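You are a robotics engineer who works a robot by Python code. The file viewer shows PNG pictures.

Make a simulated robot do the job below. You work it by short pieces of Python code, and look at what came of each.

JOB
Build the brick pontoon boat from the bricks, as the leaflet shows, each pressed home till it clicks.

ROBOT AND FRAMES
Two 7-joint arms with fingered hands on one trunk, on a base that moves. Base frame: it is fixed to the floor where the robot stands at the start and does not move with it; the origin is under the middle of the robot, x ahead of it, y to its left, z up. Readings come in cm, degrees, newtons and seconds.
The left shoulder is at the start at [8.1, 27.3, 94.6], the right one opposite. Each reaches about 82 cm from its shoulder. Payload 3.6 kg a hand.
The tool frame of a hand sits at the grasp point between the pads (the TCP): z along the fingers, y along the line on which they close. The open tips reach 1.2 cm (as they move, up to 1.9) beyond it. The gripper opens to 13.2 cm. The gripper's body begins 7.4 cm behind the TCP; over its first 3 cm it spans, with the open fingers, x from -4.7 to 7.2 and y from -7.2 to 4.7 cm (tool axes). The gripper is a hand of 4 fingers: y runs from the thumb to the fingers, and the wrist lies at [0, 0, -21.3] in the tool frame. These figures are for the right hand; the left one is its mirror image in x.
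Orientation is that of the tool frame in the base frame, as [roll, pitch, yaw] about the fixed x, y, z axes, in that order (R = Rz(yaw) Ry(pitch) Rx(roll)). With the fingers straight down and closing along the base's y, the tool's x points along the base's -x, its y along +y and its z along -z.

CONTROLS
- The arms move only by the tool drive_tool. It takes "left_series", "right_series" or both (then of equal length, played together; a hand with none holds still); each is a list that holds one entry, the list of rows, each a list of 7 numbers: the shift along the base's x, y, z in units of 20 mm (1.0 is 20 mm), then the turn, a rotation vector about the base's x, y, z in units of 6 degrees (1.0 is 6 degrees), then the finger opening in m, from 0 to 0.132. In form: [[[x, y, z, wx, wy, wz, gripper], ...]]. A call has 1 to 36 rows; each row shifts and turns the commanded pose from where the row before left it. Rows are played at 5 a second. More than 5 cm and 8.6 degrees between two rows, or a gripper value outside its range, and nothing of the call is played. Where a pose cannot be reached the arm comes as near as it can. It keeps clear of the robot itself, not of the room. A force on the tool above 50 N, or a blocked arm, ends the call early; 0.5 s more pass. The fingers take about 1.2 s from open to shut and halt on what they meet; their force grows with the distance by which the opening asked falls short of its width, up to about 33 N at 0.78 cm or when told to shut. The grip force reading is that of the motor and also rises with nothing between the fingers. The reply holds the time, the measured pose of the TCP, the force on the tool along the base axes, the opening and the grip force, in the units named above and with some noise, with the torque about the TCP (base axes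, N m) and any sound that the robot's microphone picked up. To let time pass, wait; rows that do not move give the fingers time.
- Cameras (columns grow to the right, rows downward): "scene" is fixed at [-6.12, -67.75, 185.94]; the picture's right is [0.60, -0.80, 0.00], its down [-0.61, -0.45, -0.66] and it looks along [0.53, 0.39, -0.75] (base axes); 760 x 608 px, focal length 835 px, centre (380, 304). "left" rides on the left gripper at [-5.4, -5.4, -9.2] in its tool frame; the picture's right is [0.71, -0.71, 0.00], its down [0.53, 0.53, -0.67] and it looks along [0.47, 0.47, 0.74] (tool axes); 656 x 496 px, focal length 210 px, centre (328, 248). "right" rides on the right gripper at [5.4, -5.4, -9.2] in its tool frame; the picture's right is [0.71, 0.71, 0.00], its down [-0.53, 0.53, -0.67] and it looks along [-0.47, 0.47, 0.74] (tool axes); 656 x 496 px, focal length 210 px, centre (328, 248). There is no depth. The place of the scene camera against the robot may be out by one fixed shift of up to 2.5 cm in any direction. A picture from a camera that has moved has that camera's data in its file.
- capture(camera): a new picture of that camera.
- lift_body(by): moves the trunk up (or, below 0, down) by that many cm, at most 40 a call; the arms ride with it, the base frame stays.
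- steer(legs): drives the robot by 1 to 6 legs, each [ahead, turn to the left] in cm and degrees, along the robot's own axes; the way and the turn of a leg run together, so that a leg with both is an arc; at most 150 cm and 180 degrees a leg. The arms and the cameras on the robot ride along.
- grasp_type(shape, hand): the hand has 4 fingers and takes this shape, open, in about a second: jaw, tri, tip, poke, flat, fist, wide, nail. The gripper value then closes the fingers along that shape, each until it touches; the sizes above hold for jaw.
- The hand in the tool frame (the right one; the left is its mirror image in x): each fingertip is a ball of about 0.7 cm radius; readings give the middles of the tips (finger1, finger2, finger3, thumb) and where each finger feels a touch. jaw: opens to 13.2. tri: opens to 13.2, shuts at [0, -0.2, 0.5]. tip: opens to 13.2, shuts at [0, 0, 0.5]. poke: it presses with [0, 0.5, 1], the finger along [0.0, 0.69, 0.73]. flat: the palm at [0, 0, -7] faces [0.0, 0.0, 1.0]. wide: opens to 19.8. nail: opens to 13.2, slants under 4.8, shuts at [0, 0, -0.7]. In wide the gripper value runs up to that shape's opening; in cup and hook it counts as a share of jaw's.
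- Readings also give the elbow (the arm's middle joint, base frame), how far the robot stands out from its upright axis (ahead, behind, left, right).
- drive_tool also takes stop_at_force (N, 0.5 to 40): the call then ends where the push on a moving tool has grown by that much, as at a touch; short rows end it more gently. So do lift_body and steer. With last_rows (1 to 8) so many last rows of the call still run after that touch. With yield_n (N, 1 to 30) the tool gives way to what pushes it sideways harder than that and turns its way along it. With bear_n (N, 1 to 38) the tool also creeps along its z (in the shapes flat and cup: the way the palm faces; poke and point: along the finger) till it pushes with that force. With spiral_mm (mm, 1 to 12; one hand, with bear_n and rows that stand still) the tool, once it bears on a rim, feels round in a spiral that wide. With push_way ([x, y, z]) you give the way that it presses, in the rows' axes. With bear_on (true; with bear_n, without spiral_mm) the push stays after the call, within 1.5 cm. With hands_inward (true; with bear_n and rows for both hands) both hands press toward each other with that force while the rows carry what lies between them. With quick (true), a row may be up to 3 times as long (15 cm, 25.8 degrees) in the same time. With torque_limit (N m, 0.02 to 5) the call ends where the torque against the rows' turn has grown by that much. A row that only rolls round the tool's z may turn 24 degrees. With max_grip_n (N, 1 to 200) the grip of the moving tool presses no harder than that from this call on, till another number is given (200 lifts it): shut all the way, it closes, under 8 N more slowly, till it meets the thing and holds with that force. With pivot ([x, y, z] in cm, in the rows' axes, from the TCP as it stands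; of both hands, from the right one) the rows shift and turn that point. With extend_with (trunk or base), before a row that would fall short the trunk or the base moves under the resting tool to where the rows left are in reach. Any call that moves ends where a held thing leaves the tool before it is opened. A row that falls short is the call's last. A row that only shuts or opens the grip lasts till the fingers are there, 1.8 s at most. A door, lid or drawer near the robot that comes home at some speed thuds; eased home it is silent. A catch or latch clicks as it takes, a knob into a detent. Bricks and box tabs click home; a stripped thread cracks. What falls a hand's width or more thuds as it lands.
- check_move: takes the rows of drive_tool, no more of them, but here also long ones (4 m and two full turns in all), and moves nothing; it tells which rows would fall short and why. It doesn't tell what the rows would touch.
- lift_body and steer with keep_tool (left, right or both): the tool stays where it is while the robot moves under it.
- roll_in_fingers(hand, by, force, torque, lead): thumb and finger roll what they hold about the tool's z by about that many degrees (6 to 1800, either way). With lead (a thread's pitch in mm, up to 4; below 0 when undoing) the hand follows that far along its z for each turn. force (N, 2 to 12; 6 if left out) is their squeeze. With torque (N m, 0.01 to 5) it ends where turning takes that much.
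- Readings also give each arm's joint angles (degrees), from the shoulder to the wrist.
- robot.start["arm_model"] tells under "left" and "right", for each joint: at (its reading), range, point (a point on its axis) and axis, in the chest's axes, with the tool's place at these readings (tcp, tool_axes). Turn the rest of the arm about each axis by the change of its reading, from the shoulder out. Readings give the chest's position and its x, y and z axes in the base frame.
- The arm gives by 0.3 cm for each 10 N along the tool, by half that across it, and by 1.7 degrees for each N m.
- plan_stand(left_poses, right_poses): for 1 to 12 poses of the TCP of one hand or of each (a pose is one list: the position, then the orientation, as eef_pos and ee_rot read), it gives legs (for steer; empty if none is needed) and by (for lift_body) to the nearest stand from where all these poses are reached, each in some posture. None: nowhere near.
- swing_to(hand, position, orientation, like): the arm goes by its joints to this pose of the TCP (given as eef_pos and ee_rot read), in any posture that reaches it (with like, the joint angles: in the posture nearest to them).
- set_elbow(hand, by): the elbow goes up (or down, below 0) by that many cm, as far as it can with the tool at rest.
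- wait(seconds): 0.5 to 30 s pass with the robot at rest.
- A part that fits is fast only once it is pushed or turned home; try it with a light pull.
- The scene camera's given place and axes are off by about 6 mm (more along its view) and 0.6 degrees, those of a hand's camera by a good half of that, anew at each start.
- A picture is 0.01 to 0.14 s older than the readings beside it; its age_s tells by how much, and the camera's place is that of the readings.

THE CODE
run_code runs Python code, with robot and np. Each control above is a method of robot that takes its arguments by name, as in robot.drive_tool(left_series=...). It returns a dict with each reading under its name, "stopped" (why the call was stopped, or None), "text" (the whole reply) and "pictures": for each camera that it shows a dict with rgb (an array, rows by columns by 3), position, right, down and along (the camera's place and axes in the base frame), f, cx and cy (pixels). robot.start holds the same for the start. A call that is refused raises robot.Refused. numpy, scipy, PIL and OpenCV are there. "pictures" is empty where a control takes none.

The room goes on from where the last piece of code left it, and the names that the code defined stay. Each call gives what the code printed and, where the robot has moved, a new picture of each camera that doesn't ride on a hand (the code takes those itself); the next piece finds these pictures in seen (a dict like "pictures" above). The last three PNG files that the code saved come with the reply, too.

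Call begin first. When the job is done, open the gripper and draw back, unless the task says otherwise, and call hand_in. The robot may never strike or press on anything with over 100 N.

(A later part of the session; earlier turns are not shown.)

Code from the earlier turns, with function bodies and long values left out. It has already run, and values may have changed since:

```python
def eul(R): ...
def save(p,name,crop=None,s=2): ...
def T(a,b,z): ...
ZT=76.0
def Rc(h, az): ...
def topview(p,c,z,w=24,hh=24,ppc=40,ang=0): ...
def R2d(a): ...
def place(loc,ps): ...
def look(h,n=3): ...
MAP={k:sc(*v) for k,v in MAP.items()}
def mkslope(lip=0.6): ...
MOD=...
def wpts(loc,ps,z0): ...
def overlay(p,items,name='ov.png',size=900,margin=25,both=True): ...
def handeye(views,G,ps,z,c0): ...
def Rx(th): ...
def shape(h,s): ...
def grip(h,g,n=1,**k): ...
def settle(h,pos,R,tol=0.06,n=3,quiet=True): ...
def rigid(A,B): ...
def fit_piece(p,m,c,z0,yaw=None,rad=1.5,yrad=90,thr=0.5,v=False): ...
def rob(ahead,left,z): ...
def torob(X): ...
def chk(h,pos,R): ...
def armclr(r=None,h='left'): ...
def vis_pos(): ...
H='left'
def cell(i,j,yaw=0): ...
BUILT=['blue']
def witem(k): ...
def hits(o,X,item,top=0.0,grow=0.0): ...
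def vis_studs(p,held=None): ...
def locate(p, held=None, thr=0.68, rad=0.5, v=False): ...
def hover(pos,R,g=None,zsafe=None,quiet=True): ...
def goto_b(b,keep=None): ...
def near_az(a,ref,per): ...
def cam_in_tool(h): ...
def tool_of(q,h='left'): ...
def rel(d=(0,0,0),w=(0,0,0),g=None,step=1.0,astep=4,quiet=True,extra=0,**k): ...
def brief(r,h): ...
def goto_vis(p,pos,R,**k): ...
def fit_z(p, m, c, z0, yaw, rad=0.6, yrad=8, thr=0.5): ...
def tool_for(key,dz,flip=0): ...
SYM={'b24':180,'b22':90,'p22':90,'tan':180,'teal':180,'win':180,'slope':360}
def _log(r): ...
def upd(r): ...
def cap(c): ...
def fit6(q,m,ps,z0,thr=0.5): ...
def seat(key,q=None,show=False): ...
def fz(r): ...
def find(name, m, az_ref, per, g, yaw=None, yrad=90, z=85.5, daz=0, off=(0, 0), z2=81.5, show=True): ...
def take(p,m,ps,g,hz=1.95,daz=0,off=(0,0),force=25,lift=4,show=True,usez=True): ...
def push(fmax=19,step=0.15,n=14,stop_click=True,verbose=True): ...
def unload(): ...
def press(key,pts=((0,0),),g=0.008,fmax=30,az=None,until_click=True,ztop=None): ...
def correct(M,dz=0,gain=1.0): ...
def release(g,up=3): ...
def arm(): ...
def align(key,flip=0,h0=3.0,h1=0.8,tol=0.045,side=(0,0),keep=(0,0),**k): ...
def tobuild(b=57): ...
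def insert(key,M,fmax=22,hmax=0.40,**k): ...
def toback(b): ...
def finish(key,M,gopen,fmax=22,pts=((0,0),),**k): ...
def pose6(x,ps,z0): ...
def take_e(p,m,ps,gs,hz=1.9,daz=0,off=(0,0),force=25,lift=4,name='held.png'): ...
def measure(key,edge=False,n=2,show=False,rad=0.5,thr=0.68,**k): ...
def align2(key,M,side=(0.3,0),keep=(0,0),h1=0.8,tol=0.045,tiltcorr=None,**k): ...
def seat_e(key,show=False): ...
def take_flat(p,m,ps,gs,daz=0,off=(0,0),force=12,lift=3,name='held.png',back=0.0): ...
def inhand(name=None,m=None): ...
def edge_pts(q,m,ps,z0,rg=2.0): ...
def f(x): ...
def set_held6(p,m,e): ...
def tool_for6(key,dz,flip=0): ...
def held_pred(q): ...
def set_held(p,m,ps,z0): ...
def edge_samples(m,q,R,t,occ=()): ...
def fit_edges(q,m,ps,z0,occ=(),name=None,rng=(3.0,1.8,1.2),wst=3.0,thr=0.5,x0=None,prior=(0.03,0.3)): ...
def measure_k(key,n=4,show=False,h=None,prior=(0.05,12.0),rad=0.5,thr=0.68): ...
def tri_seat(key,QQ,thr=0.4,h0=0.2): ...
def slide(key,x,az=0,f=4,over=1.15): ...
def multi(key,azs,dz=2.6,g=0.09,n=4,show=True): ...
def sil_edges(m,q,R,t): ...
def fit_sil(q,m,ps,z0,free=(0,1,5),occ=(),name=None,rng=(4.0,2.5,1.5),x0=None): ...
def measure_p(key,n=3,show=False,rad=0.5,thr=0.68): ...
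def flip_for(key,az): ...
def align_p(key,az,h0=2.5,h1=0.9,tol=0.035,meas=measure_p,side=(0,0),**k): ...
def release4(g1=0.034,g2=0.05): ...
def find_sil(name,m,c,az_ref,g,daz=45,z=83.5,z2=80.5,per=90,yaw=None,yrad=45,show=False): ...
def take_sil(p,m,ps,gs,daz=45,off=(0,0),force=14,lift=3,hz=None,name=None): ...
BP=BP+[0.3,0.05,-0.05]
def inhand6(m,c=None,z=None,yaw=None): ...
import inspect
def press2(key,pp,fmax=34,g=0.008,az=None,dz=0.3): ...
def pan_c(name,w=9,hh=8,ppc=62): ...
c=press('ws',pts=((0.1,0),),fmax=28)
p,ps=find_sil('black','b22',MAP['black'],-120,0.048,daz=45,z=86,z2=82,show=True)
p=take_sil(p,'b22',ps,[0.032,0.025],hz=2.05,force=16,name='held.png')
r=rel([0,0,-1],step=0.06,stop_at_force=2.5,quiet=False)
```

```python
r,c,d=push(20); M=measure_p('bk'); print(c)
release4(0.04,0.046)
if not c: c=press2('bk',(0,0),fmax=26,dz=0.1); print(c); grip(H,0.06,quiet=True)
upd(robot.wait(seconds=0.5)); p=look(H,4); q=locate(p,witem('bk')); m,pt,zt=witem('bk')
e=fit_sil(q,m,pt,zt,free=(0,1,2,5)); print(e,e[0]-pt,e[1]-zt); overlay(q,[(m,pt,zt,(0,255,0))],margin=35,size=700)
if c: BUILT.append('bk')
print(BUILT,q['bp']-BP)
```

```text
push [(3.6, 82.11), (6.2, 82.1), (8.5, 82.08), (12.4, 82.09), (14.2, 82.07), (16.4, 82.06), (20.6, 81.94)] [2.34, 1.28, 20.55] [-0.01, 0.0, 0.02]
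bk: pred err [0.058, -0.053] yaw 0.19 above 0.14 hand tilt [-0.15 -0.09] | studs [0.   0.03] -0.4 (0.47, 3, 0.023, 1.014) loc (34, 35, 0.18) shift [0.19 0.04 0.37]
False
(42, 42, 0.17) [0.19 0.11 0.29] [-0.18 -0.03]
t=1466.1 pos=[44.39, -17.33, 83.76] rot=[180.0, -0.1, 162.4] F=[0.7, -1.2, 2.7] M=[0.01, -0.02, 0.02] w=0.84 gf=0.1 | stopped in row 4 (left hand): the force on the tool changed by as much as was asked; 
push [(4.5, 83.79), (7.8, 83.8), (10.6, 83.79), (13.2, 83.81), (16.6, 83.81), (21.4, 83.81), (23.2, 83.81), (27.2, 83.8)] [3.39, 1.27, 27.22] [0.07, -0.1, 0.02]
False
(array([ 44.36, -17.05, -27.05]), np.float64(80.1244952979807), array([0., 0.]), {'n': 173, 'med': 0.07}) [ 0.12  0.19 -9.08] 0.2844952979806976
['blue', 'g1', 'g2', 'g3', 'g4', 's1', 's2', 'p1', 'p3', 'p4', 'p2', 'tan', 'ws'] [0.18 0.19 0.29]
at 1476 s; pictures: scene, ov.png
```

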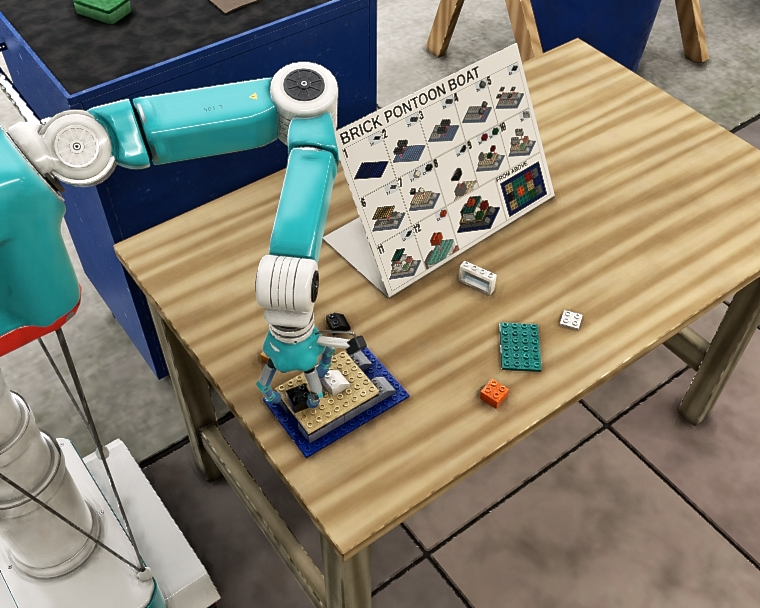

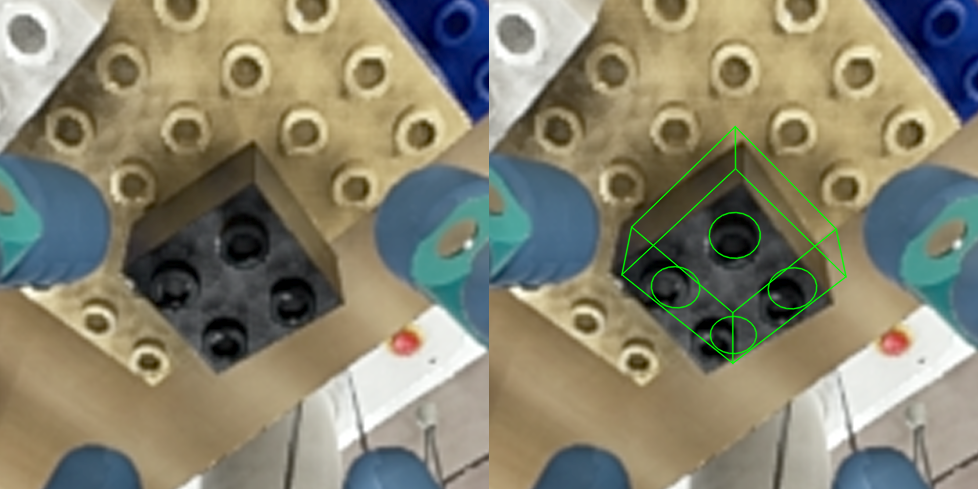

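```python
BP[:]=q['bp']; m,pt,zt=witem('bk')
grip(H,0.042,quiet=True); upd(robot.wait(seconds=0.5))
p=look(H,4); q=locate(p,witem('bk')); e=fit_sil(q,m,np.r_[pt[:2]+[0.12,0.19],pt[2]-9],zt+0.4,free=(0,1,2,5),name='a.png'); print(e,e[0]-pt,e[1]-zt)
t,Rt=tool_of(q); goto_vis(q,[*e[0][:2],t[2]],Rc(H,e[0][2]-45)); upd(robot.wait(seconds=0.5))
p=look(H,3); q=locate(p,witem('bk')); t,Rt=tool_of(q); print(t-np.r_[e[0][:2],zt])
r=goto_vis(q,[*e[0][:2],zt+0.4+2.0],Rc(H,e[0][2]-45),step=0.3,stop_at_force=2.5,quiet=False); r=upd(robot.wait(seconds=0.5))
print(r['left_fingertips'],r.get('left_touch'))
p=look(H,3); q=locate(p,witem('bk')); e=fit_sil(q,m,e[0],e[1],free=(0,1,2,5),name='b.png'); print(e,e[0]-pt,e[1]-zt, tool_of(q)[0]-np.r_[e[0][:2],e[1]]); save(p,'cur.png')
```

```text
(array([ 44.52, -16.88, -26.67]), np.float64(80.10818355050937), array([0., 0.]), {'n': 113, 'med': 0.11}) [ 0.11  0.2  -8.99] 0.26818355050936304
[ 0.02 -0.    5.65]
t=1481.8 pos=[44.37, -17.06, 82.09] rot=[-179.7, 0.1, 153.1] F=[0.6, -0.1, -0.9] M=[0.01, 0.0, -0.01] w=4.28 gf=0.2 | 
[[-2.67, -0.01, 0.49], [-0.04, 2.78, 0.53], [2.76, -0.01, 0.53], [-0.01, -2.82, 0.5]] None
(array([ 44.55, -16.88, -26.84]), np.float64(80.16417117835486), array([0., 0.]), {'n': 124, 'med': 0.12}) [ 0.14  0.2  -9.16] 0.32417117835485953 [-0.05 -0.01  2.  ]
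at 1482 s; pictures: scene, a.png, b.png, cur.png
```

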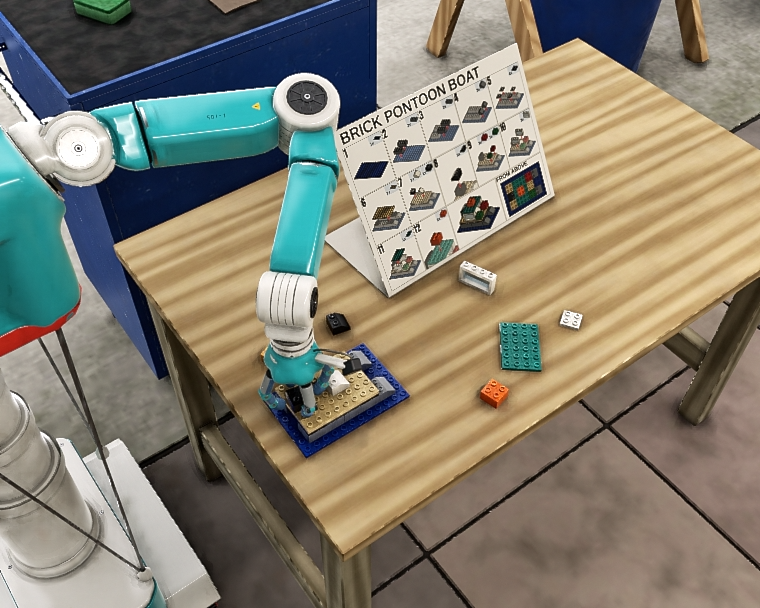

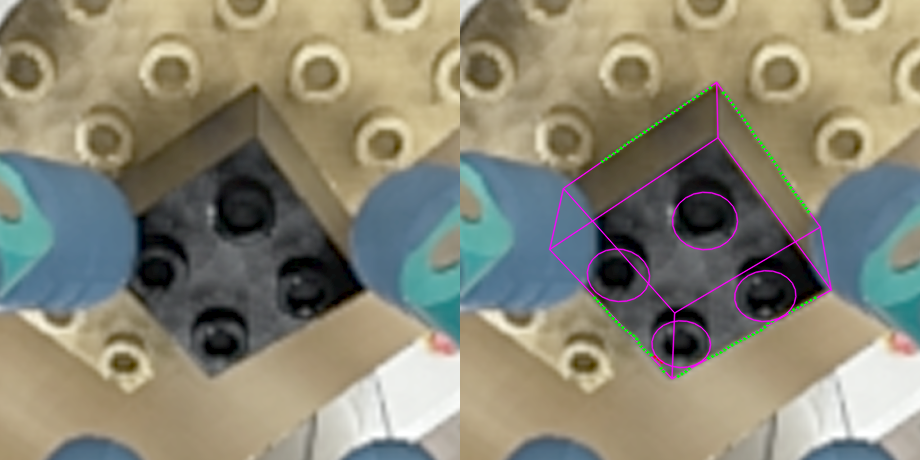

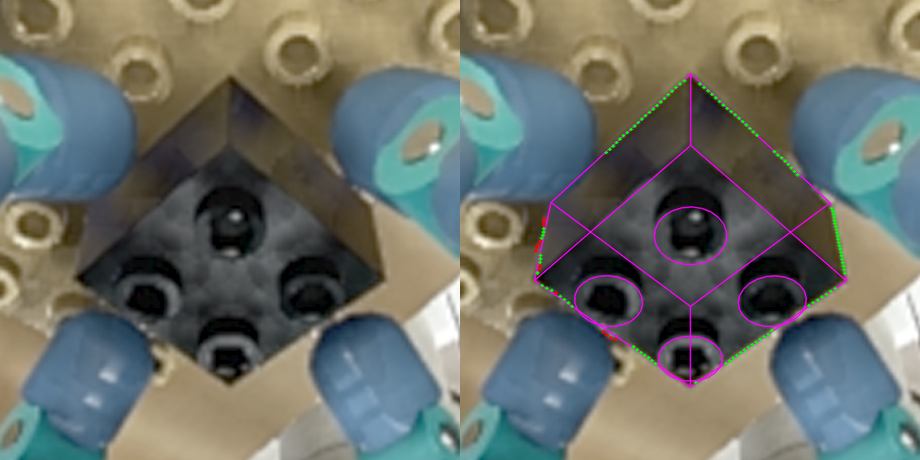

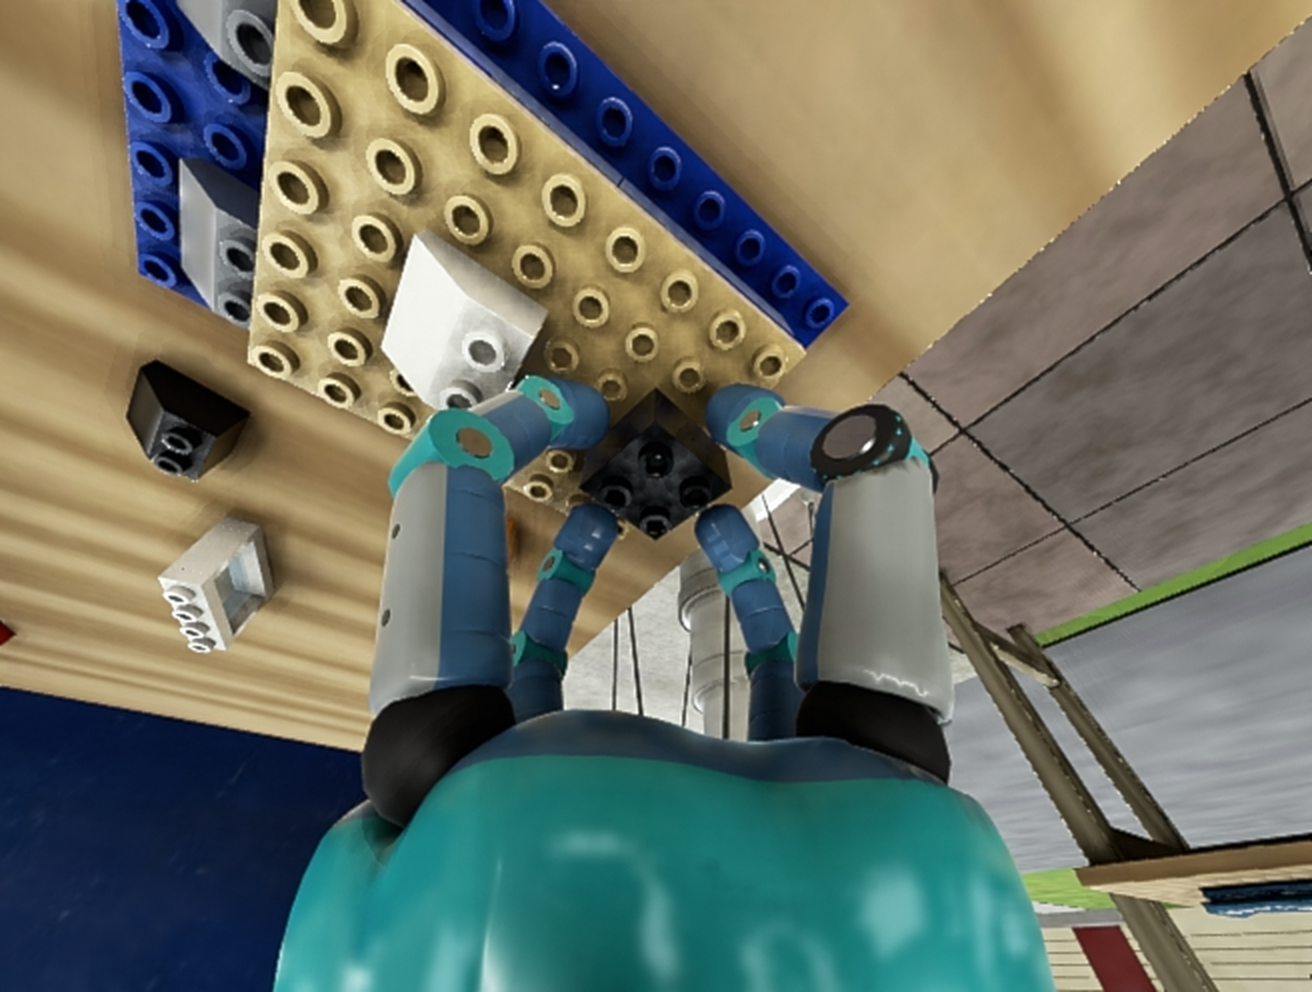

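```python
e6=fit_sil(q,m,e[0],e[1],free=(0,1,2,3,4,5)); print(e6,e6[1]-zt)
for g in [0.034,0.024]: r=grip(H,g,max_grip_n=22,quiet=True); r=upd(robot.wait(seconds=0.5))
print(r['left_fingertips'],r.get('left_touch'),r['left_finger_force'],r['left_grip_width'],r['left_mean force'])
r=rel([0,0,0.7],step=0.15); r=upd(robot.wait(seconds=0.5)); print(r['left_mean force'])
p=look(H,4); q=locate(p,witem('bk')); t,Rt=tool_of(q)
for fr in [(0,1,2,3,4,5),(0,1,2,5)]:
    e1=fit_sil(q,m,np.r_[t[:2],e[0][2]],t[2]-2.0,free=fr,name='held.png'); print(e1,'off',Rt.inv().apply(np.r_[e1[0][:2],e1[1]]-t),e1[0][2]-eul(Rt)[2])
set_held(q,m,e1[0],e1[1])
for i in range(5):
    M=measure_p('bk',n=3)
    if np.linalg.norm(M['e'])<0.025 and abs(M['ey'])<0.5: break
    correct(M,gain=0.9 if i else 1.0)
M=measure_p('bk',show=True)
```

```text
(array([ 44.55, -16.87, -27.03]), np.float64(80.16526396210519), array([ 0.56, -0.02]), {'n': 124, 'med': 0.11}) 0.3252639621051827
[[-2.01, 0.04, 0.36], [-0.03, 2.0, 0.42], [1.87, 0.0, 0.36], [-0.03, -1.87, 0.31]] [[-1.62, -0.01, 0.37], [0.01, 1.67, 0.42], [1.57, -0.03, 0.38], [0.06, -1.56, 0.36]] 21.6 3.0 [-0.09, -0.2, 0.46]
[-0.1, -0.09, -0.37]
(array([ 44.54, -16.77, -27.04]), np.float64(81.02140702179103), array([ 0.07, -0.22]), {'n': 42, 'med': 0.09}) off [0.05 0.14 1.85] -180.19666949538652
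(array([ 44.54, -16.77, -26.94]), np.float64(81.02042836836598), array([0., 0.]), {'n': 42, 'med': 0.09}) off [0.05 0.14 1.85] -180.08938109060068
bk: pred err [0.028, 0.337] yaw -9.26 above 1.18 hand tilt [-0.05 -0.21] | studs [0.03 0.34] -0.1 (0.51, 3, 0.017, 1.005) loc (32, 34, 0.16) shift [-0.08 -0.09  0.07]
bk: pred err [-0.059, 0.061] yaw 0.05 above 1.14 hand tilt [-0.03 -0.04] | studs [-0.06  0.07] 0.1 (0.54, 3, 0.015, 1.006) loc (32, 33, 0.15) shift [-0.14 -0.11  0.08]
bk: pred err [-0.058, -0.007] yaw 0.00 above 1.16 hand tilt [-0.   -0.07] | studs [-0.06 -0.01] -0.2 (0.55, 4, 0.027, 0.998) loc (33, 34, 0.11) shift [-0.07 -0.16  0.06]
bk: pred err [0.01, 0.01] yaw 0.01 above 1.19 hand tilt [-0.03 -0.  ] | studs [0.01 0.03] 0.7 (0.5, 2, 0.012, 0.985) loc (34, 34, 0.16) shift [-0.11 -0.1  -0.02]
bk: pred err [0.01, 0.01] yaw 0.01 above 1.19 hand tilt [-0.03 -0.  ] | studs [0.01 0.03] 0.7 (0.5, 2, 0.012, 0.985) loc (34, 34, 0.16) shift [-0.11 -0.1  -0.02]
at 1491 s; pictures: scene, held.png, ov.png
```

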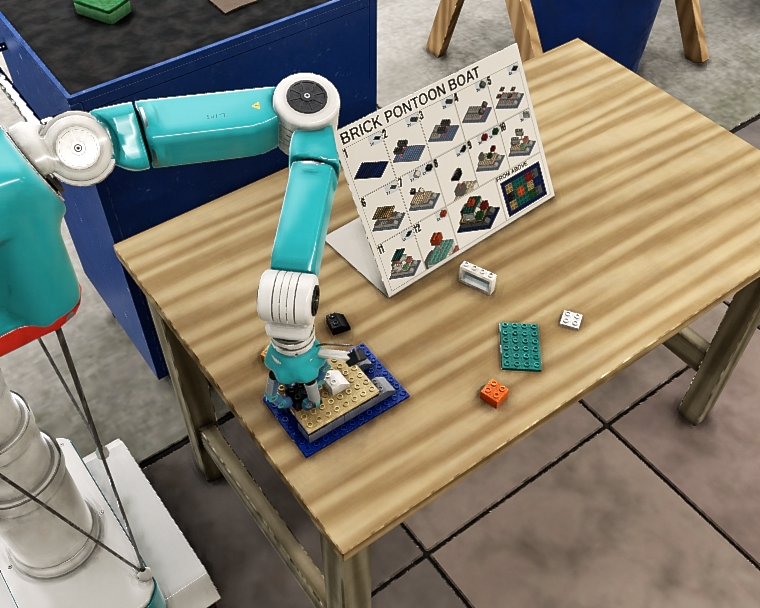

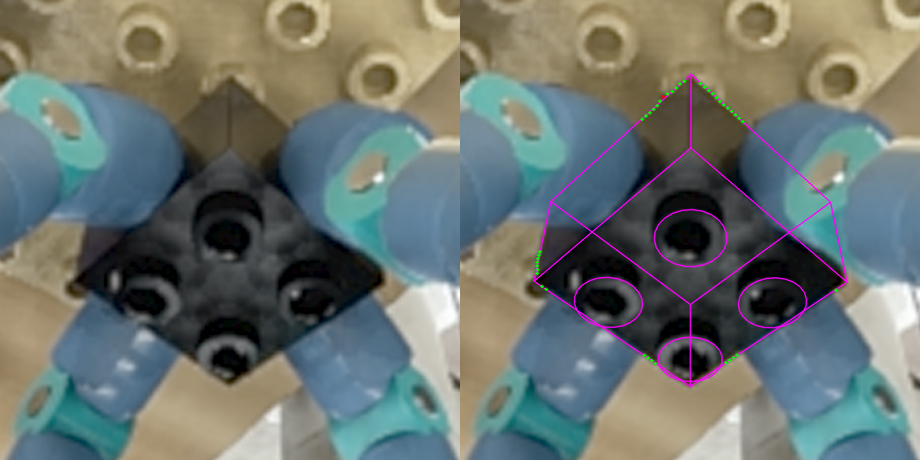

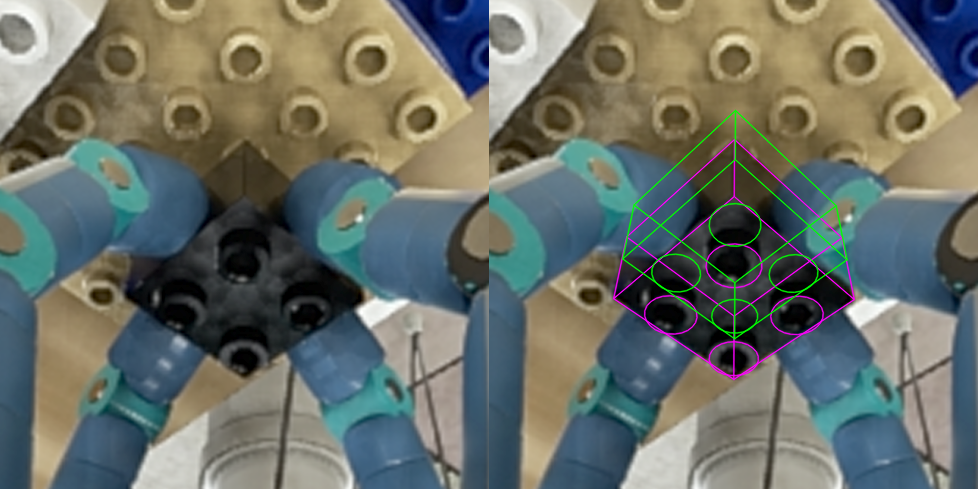

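```python
def measure_s(key,n=3,show=False,free=(0,1,2,5),rad=0.5,thr=0.68):
    p=look(H,n); q=locate(p,held_pred(p),rad=rad,thr=thr); m,pp,zp=held_pred(q); _,pt,zt=witem(key); Ri=R2d(-BP[2])
    e1=fit_sil(q,m,pp,zp,free=free,name='ov.png' if show else None); ps,z0=e1[0],e1[1]
    e=Ri@(ps[:2]-pt[:2]); ey=ps[2]-near_az(pt[2],ps[2],SYM[m])
    print(f"{key}: sil err {e.round(3).tolist()} yaw {ey:.2f} above {z0-zt:.2f} tilt {e1[2]} {e1[3]} | pred {(Ri@(pp[:2]-pt[:2])).round(3).tolist()} h {zp-zt:.2f} loc {q['info']} shift {q['bp']-BP}")
    return dict(q=q,ps=ps,z0=z0,e=e,ey=ey,d=pt[:2]-ps[:2],h=z0-zt,hs=zp-zt,tilt=np.zeros(2))
rel([0,0,0.65-M['h']],step=0.15,stop_at_force=2.5); upd(robot.wait(seconds=0.5))
for i in range(4):
    M=measure_p('bk',n=3)
    if np.linalg.norm(M['e'])<0.03 and abs(M['ey'])<0.5: break
    correct(M,gain=0.8)
r=rel([0,0,-0.8],step=0.05,stop_at_force=2.5,quiet=False); M=measure_s('bk')
for i in range(3):
    r,c,d=push([8,14,20][i],step=0.12); M=measure_s('bk',show=True); print(r.get('left_touch'))
    if c: break
```

```text
bk: pred err [0.055, -0.0] yaw 0.01 above 0.63 hand tilt [-0.   -0.05] | studs [ 0.05 -0.  ] 0.7 (0.49, 3, 0.015, 1.009) loc (29, 31, 0.13) shift [-0.06 -0.2   0.02]
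bk: pred err [0.053, 0.003] yaw 0.01 above 0.63 hand tilt [-0.   -0.04] | studs [ 0.04 -0.01] -0.2 (0.49, 3, 0.014, 0.996) loc (30, 31, 0.14) shift [-0.06 -0.2   0.02]
bk: pred err [-0.029, -0.009] yaw -0.01 above 0.66 hand tilt [-0.01 -0.08] | studs [-0.04 -0.03] -0.2 (0.48, 3, 0.021, 0.993) loc (32, 32, 0.13) shift [ 0.02 -0.17 -0.  ]
bk: pred err [0.037, 0.015] yaw 0.00 above 0.67 hand tilt [ 0.01 -0.05] | studs [ 0.02 -0.  ] -0.4 (0.5, 3, 0.017, 0.993) loc (31, 33, 0.16) shift [-0.01 -0.11  0.01]
t=1500.1 pos=[44.23, -17.43, 82.01] rot=[-179.8, 0.0, 162.5] F=[0.2, -0.5, 0.2] M=[0.01, -0.01, -0.02] w=2.98 gf=21.6 | stopped in row 11 (left hand): the force on the tool changed by as much as was asked; 
bk: sil err [-0.061, 0.106] yaw -0.43 above 0.22 tilt [0. 0.] {'n': 44, 'med': 0.07} | pred [-0.049, 0.1] h 0.24 loc (30, 32, 0.18) shift [ 0.02 -0.27  0.32]
push [(1.8, 81.99), (4.0, 81.97), (6.0, 81.89), (8.3, 81.87)] [0.85, 0.5, 8.29] [-0.02, -0.03, 0.0]
bk: sil err [-0.08, 0.098] yaw 0.08 above 0.16 tilt [0. 0.] {'n': 45, 'med': 0.06} | pred [-0.057, 0.09] h 0.14 loc (29, 32, 0.15) shift [-0.   -0.23  0.39]
[[-1.54, -0.02, 0.38], [0.03, 1.52, 0.48], [1.64, 0.09, 0.35], [0.04, -1.41, 0.47]]
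   SOUND: heard: click
push [(9.9, 81.84), (9.2, 81.65), (9.6, 81.57)] [0.67, 1.06, 9.64] [0.02, -0.02, 0.03]
bk: sil err [-0.081, 0.097] yaw 0.17 above -0.12 tilt [0. 0.] {'n': 44, 'med': 0.05} | pred [-0.055, 0.085] h -0.16 loc (30, 30, 0.16) shift [ 0.02 -0.12  0.38]
[[-1.55, 0.01, 0.41], [-0.01, 1.58, 0.46], [1.58, 0.06, 0.4], [0.0, -1.59, 0.41]]
at 1508 s; pictures: scene, ov.png
```

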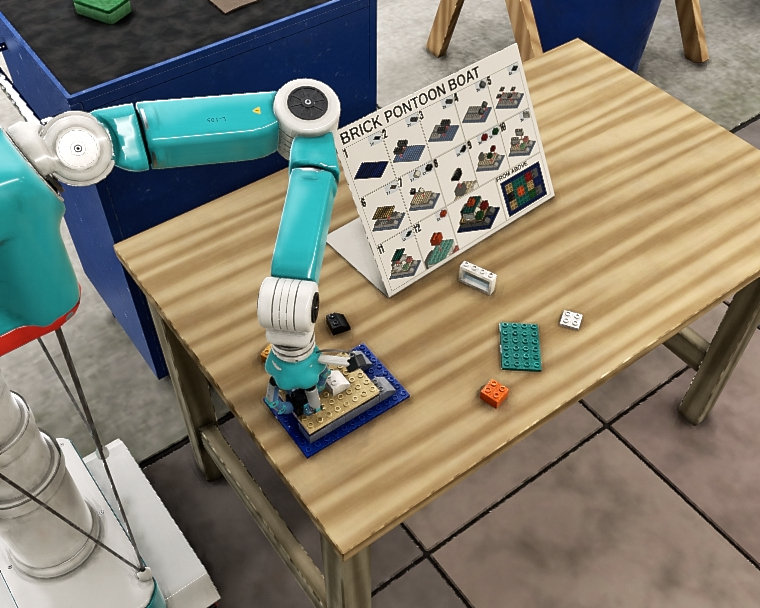

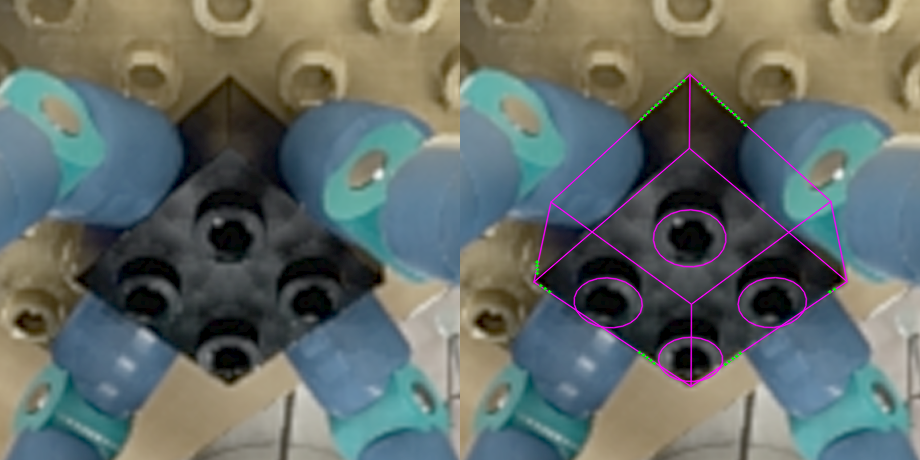

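```python
print(np.abs(MOD['p22']['edges']).max((0,1)),np.abs(MOD['b22']['edges']).max((0,1)),np.abs(MOD['slope']['edges']).max((0,1)))
qh=M['q']; m,pt,zt=witem('bk'); E0=MOD['b22']['edges'].copy(); Ri=R2d(-BP[2])
release4(0.04,0.046); BUILT.append('bk'); grip(H,0.06,quiet=True); upd(robot.wait(seconds=0.5)); p=look(H,4); q2=locate(p)
for hs in [1.58,1.565,1.55,1.535]:
    E=E0.copy(); E[...,:2]*=hs/np.abs(E0[...,0]).max(); MOD['b22']['edges']=E
    for qq in (qh,q2):
        e1=fit_sil(qq,m,pt,zt,free=(0,1,2,5)); print(hs,Ri@(e1[0][:2]-pt[:2]),round(e1[1]-zt,3),round(e1[0][2]-pt[2],2),e1[3])
MOD['b22']['edges']=E0
overlay(q2,[(m,pt,zt,(0,255,0))],margin=35,size=700)
```

```text
[1.54 1.54 0.64] [1.57 1.57 1.92] [1.59 1.59 1.92]
1.58 [-0.11  0.13] -0.169 0.15 {'n': 111, 'med': 0.09}
1.58 [-0.08  0.11] -0.188 -0.01 {'n': 176, 'med': 0.11}
1.565 [-0.06  0.08] -0.094 0.14 {'n': 108, 'med': 0.1}
1.565 [-0.04  0.06] -0.072 -0.02 {'n': 164, 'med': 0.11}
1.55 [-0.02  0.04] -0.021 0.11 {'n': 108, 'med': 0.1}
1.55 [0.01 0.01] 0.039 -0.04 {'n': 159, 'med': 0.1}
1.535 [ 0.02 -0.  ] 0.054 0.04 {'n': 104, 'med': 0.12}
1.535 [ 0.07 -0.04] 0.167 0.01 {'n': 153, 'med': 0.11}
at 1515 s; pictures: scene, ov.png
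```

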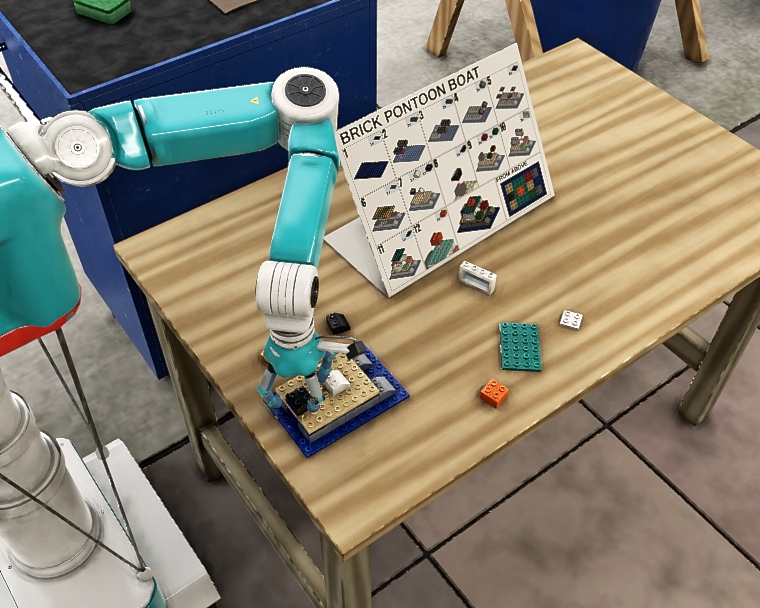

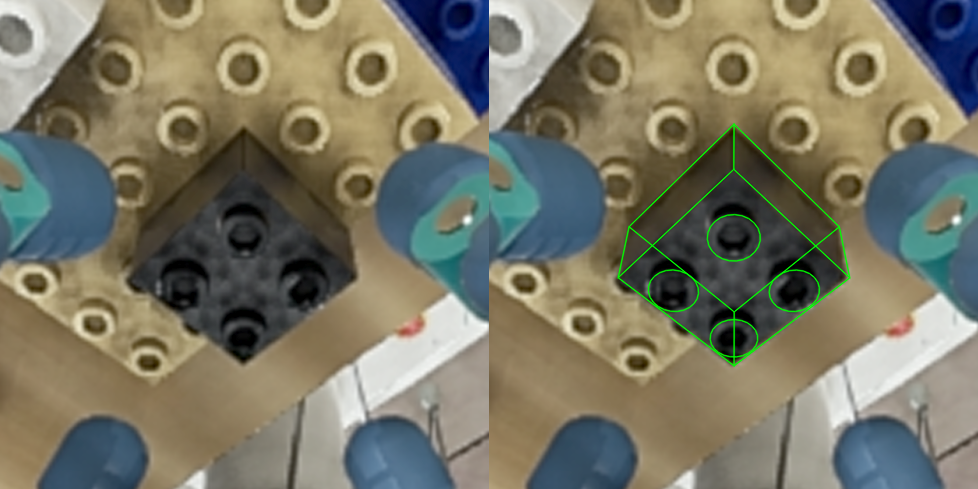

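```python
import copy
def scaled(m,hs):
    d=copy.deepcopy(MOD[m]); E=d['edges'].copy(); E[...,:2]*=hs/np.abs(E[...,1]).max(); d['edges']=E; return d
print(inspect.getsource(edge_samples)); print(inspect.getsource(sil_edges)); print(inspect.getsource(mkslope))
MOD['b22']=scaled('b22',1.55)
rel([0,0,2.5]); c=MAP['bslope']
r=hover(T(17,29,88),Rc(H,-90),g=0.06,zsafe=88); arm()
p=look(H,4); save(p,'cur.png')
im=topview(p,c,ZT+1,w=8,hh=8,ppc=70); print(type(im))
```

```text
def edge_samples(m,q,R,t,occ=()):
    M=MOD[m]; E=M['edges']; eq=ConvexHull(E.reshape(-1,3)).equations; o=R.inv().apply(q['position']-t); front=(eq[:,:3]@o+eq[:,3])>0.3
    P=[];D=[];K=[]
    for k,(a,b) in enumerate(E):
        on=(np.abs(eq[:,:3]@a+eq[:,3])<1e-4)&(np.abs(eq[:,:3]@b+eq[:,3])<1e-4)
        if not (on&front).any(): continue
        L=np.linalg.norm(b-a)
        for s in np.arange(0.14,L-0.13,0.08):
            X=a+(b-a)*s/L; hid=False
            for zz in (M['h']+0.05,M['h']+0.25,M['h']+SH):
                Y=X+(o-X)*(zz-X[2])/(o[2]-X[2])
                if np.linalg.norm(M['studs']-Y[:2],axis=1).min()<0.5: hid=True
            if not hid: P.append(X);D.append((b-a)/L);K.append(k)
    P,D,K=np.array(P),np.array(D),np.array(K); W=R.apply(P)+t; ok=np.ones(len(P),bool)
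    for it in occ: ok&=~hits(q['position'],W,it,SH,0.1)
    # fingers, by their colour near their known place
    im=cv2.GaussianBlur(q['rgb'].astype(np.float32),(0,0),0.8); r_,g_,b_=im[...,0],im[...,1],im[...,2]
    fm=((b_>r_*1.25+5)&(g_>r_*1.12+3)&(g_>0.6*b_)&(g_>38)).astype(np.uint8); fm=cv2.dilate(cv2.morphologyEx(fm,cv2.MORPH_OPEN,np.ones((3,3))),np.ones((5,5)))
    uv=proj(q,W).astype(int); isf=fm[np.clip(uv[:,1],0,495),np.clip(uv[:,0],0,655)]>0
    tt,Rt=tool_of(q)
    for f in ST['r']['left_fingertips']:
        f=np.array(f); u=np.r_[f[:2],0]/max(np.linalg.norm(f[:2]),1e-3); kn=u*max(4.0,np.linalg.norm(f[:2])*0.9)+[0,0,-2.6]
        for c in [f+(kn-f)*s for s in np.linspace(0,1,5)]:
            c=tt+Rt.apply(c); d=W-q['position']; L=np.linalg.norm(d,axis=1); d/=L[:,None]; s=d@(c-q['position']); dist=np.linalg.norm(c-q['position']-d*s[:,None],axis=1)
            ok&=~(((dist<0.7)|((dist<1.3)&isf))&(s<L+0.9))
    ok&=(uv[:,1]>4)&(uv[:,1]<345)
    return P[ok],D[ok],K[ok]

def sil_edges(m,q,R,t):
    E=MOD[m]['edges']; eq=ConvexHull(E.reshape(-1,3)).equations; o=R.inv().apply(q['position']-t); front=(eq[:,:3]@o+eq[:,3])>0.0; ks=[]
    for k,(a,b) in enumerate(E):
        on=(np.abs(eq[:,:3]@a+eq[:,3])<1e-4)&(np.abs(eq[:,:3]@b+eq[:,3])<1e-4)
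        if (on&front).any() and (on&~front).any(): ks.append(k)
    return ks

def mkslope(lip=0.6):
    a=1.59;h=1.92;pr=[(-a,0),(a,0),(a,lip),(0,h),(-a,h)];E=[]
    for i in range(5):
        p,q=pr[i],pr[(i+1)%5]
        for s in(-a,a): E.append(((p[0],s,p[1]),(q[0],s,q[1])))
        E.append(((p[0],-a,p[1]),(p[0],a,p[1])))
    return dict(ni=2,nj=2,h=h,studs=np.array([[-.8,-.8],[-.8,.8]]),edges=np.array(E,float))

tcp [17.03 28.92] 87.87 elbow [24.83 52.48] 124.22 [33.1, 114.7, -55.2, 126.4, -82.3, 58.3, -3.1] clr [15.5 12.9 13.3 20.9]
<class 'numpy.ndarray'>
at 1518 s; pictures: scene, cur.png
```

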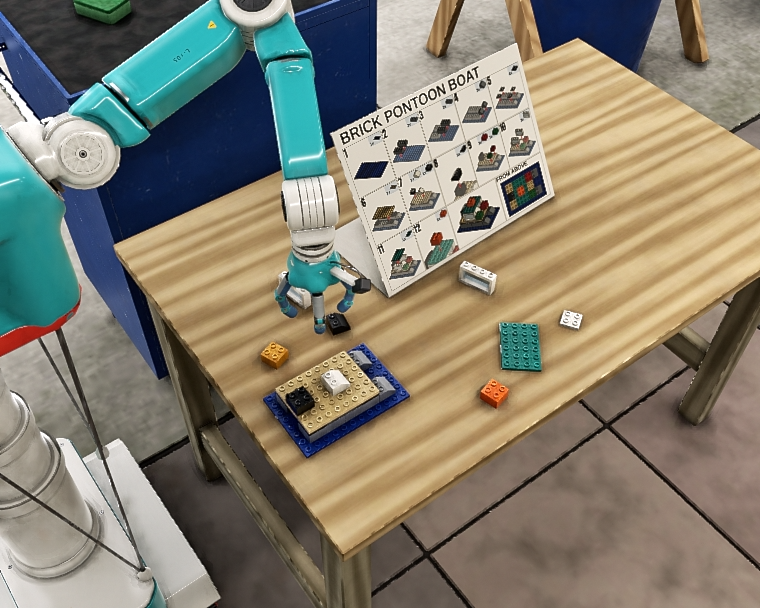

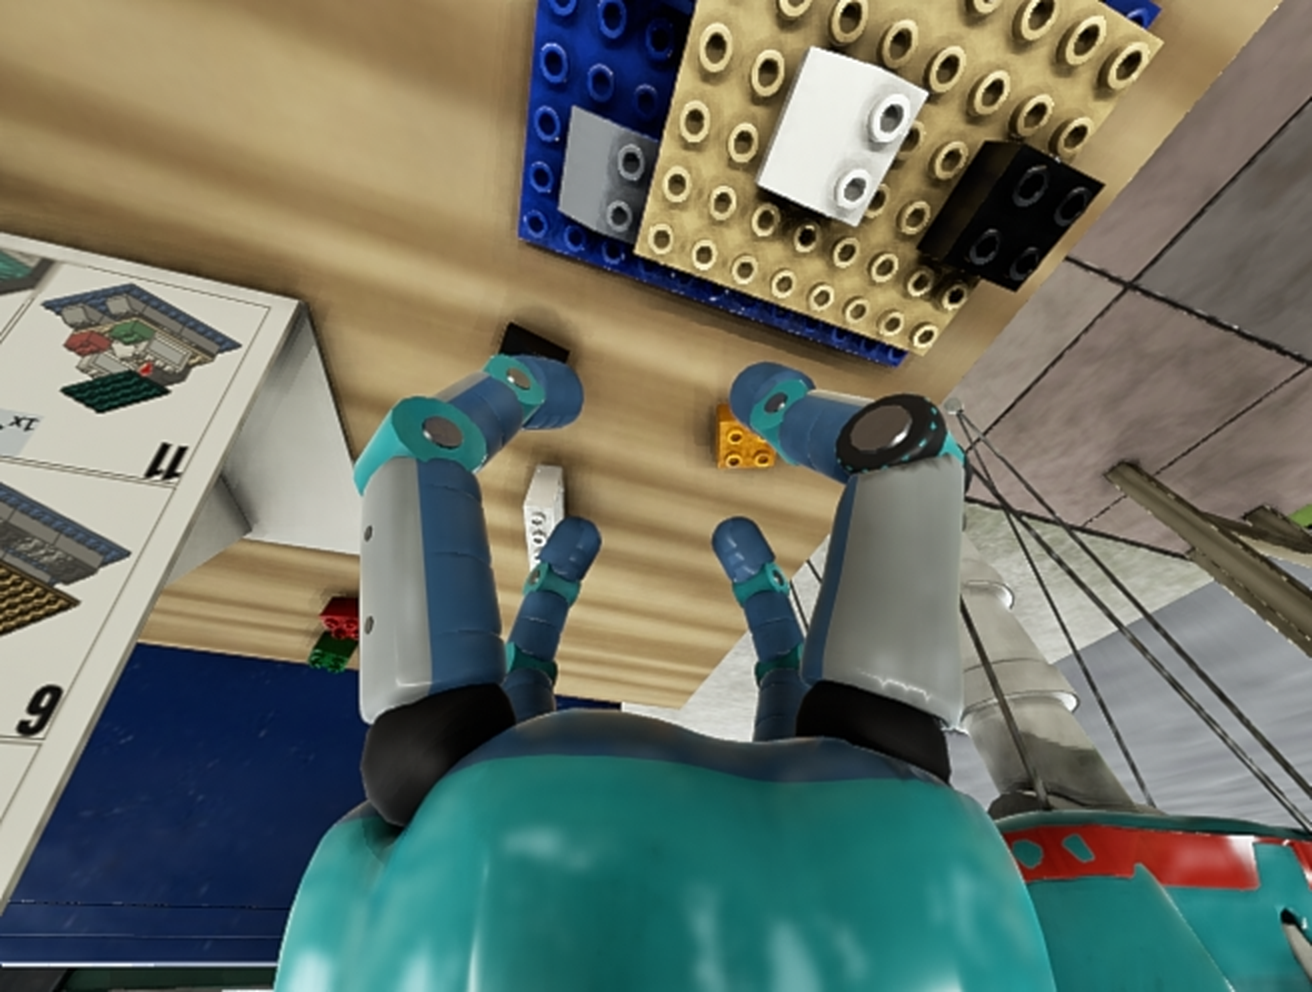

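```python
MOD['kslope']=scaled('slope',1.552); SYM['kslope']=SYM['slope']
r=hover([*c,85],Rc(H,-106),g=0.06,zsafe=88); arm()
p=look(H,4); best=[]
for y in range(-180,180,30):
    try:
        e=fit_sil(p,'kslope',np.r_[c,y],ZT,rng=(9,6,4,2.5,1.5)); best.append((e[3]['med'],e[3]['n'],e[0]))
    except Exception as ex: pass
best.sort(key=lambda x:x[0]); print(best[:5])
e=fit_sil(p,'kslope',best[0][2],ZT,name='find.png'); print(e)
```

```text
tcp [22.66 32.52] 85.11 elbow [24.24 54.17] 125.95 [28.2, 119.7, -64.2, 121.4, -78.8, 46.7, -32.9] clr [17.6  9.6  6.3 15.5]
[(0.12, 92, array([ 61.96, -10.03, 151.41])), (0.13, 173, array([ 62.11, -10.13, -28.9 ])), (0.13, 173, array([ 62.11, -10.13, -28.9 ])), (0.13, 173, array([ 62.11, -10.13, -28.9 ])), (0.13, 165, array([ 62.11, -10.11,  61.59]))]
(array([ 61.94, -10.02, 151.19]), np.float64(76.0), array([0., 0.]), {'n': 98, 'med': 0.13})
at 1520 s; pictures: scene, find.png
```

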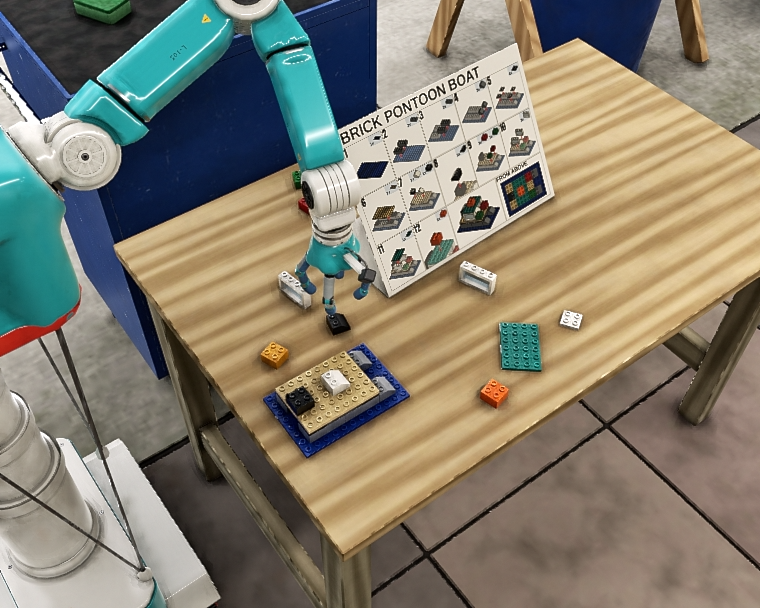

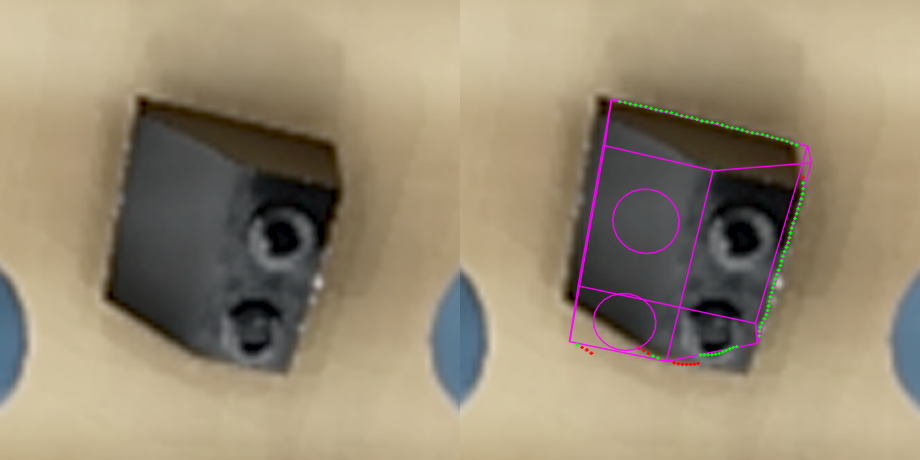

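```python
e=fit_sil(p,'kslope',best[1][2],ZT); ps=e[0].copy(); print(e)
r=hover([*ps[:2],85],Rc(H,ps[2]+180),zsafe=85,quiet=False); arm()
r=hover([*place(np.array([(1.65,0)]),ps)[0],81.5],Rc(H,ps[2]+180),zsafe=82.5,quiet=False); arm()
p=look(H,4); e=fit_sil(p,'kslope',ps,ZT,name='find.png'); print(e); print(fit_sil(p,'kslope',ps,ZT,free=(0,1,2,5))); print(fit_piece(p,'slope',ps[:2],ZT,yaw=ps[2],yrad=8,rad=0.5,thr=0.4)); ps=e[0]; save(p,'cur.png')
```

```text
(array([ 62.11, -10.13, -28.9 ]), np.float64(76.0), array([0., 0.]), {'n': 173, 'med': 0.13})
at [62.14, -10.12, 84.99] want [ 62.11 -10.13  85.  ] [28.5, 119.2, -64.5, 121.3, -79.7, 46.7, -135.3] clr [17.3  9.6  6.2 16.2]
tcp [22.73 32.36] 84.99 elbow [24.59 53.83] 125.79 [28.5, 119.2, -64.5, 121.3, -79.7, 46.7, -135.3] clr [17.3  9.6  6.2 16.2]
at [63.51, -10.93, 81.48] want [ 63.56 -10.93  81.5 ] [26.3, 113.8, -66.0, 115.9, -82.5, 44.4, -136.3] clr [14.6  7.5  4.4 14.3]
tcp [24.28 31.98] 81.48 elbow [25.13 52.36] 123.45 [26.3, 113.8, -66.0, 115.9, -82.5, 44.4, -136.3] clr [14.6  7.5  4.4 14.3]
(array([ 62.14, -10.34, -29.09]), np.float64(76.0), array([0., 0.]), {'n': 192, 'med': 0.1})
(array([ 62.13, -10.33, -29.11]), np.float64(76.04404784488536), array([0., 0.]), {'n': 192, 'med': 0.06})
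(array([ 62.12, -10.39, -29.9 ]), (0.55, 2, 0.006, 1.008))
at 1526 s; pictures: scene, find.png, cur.png
```

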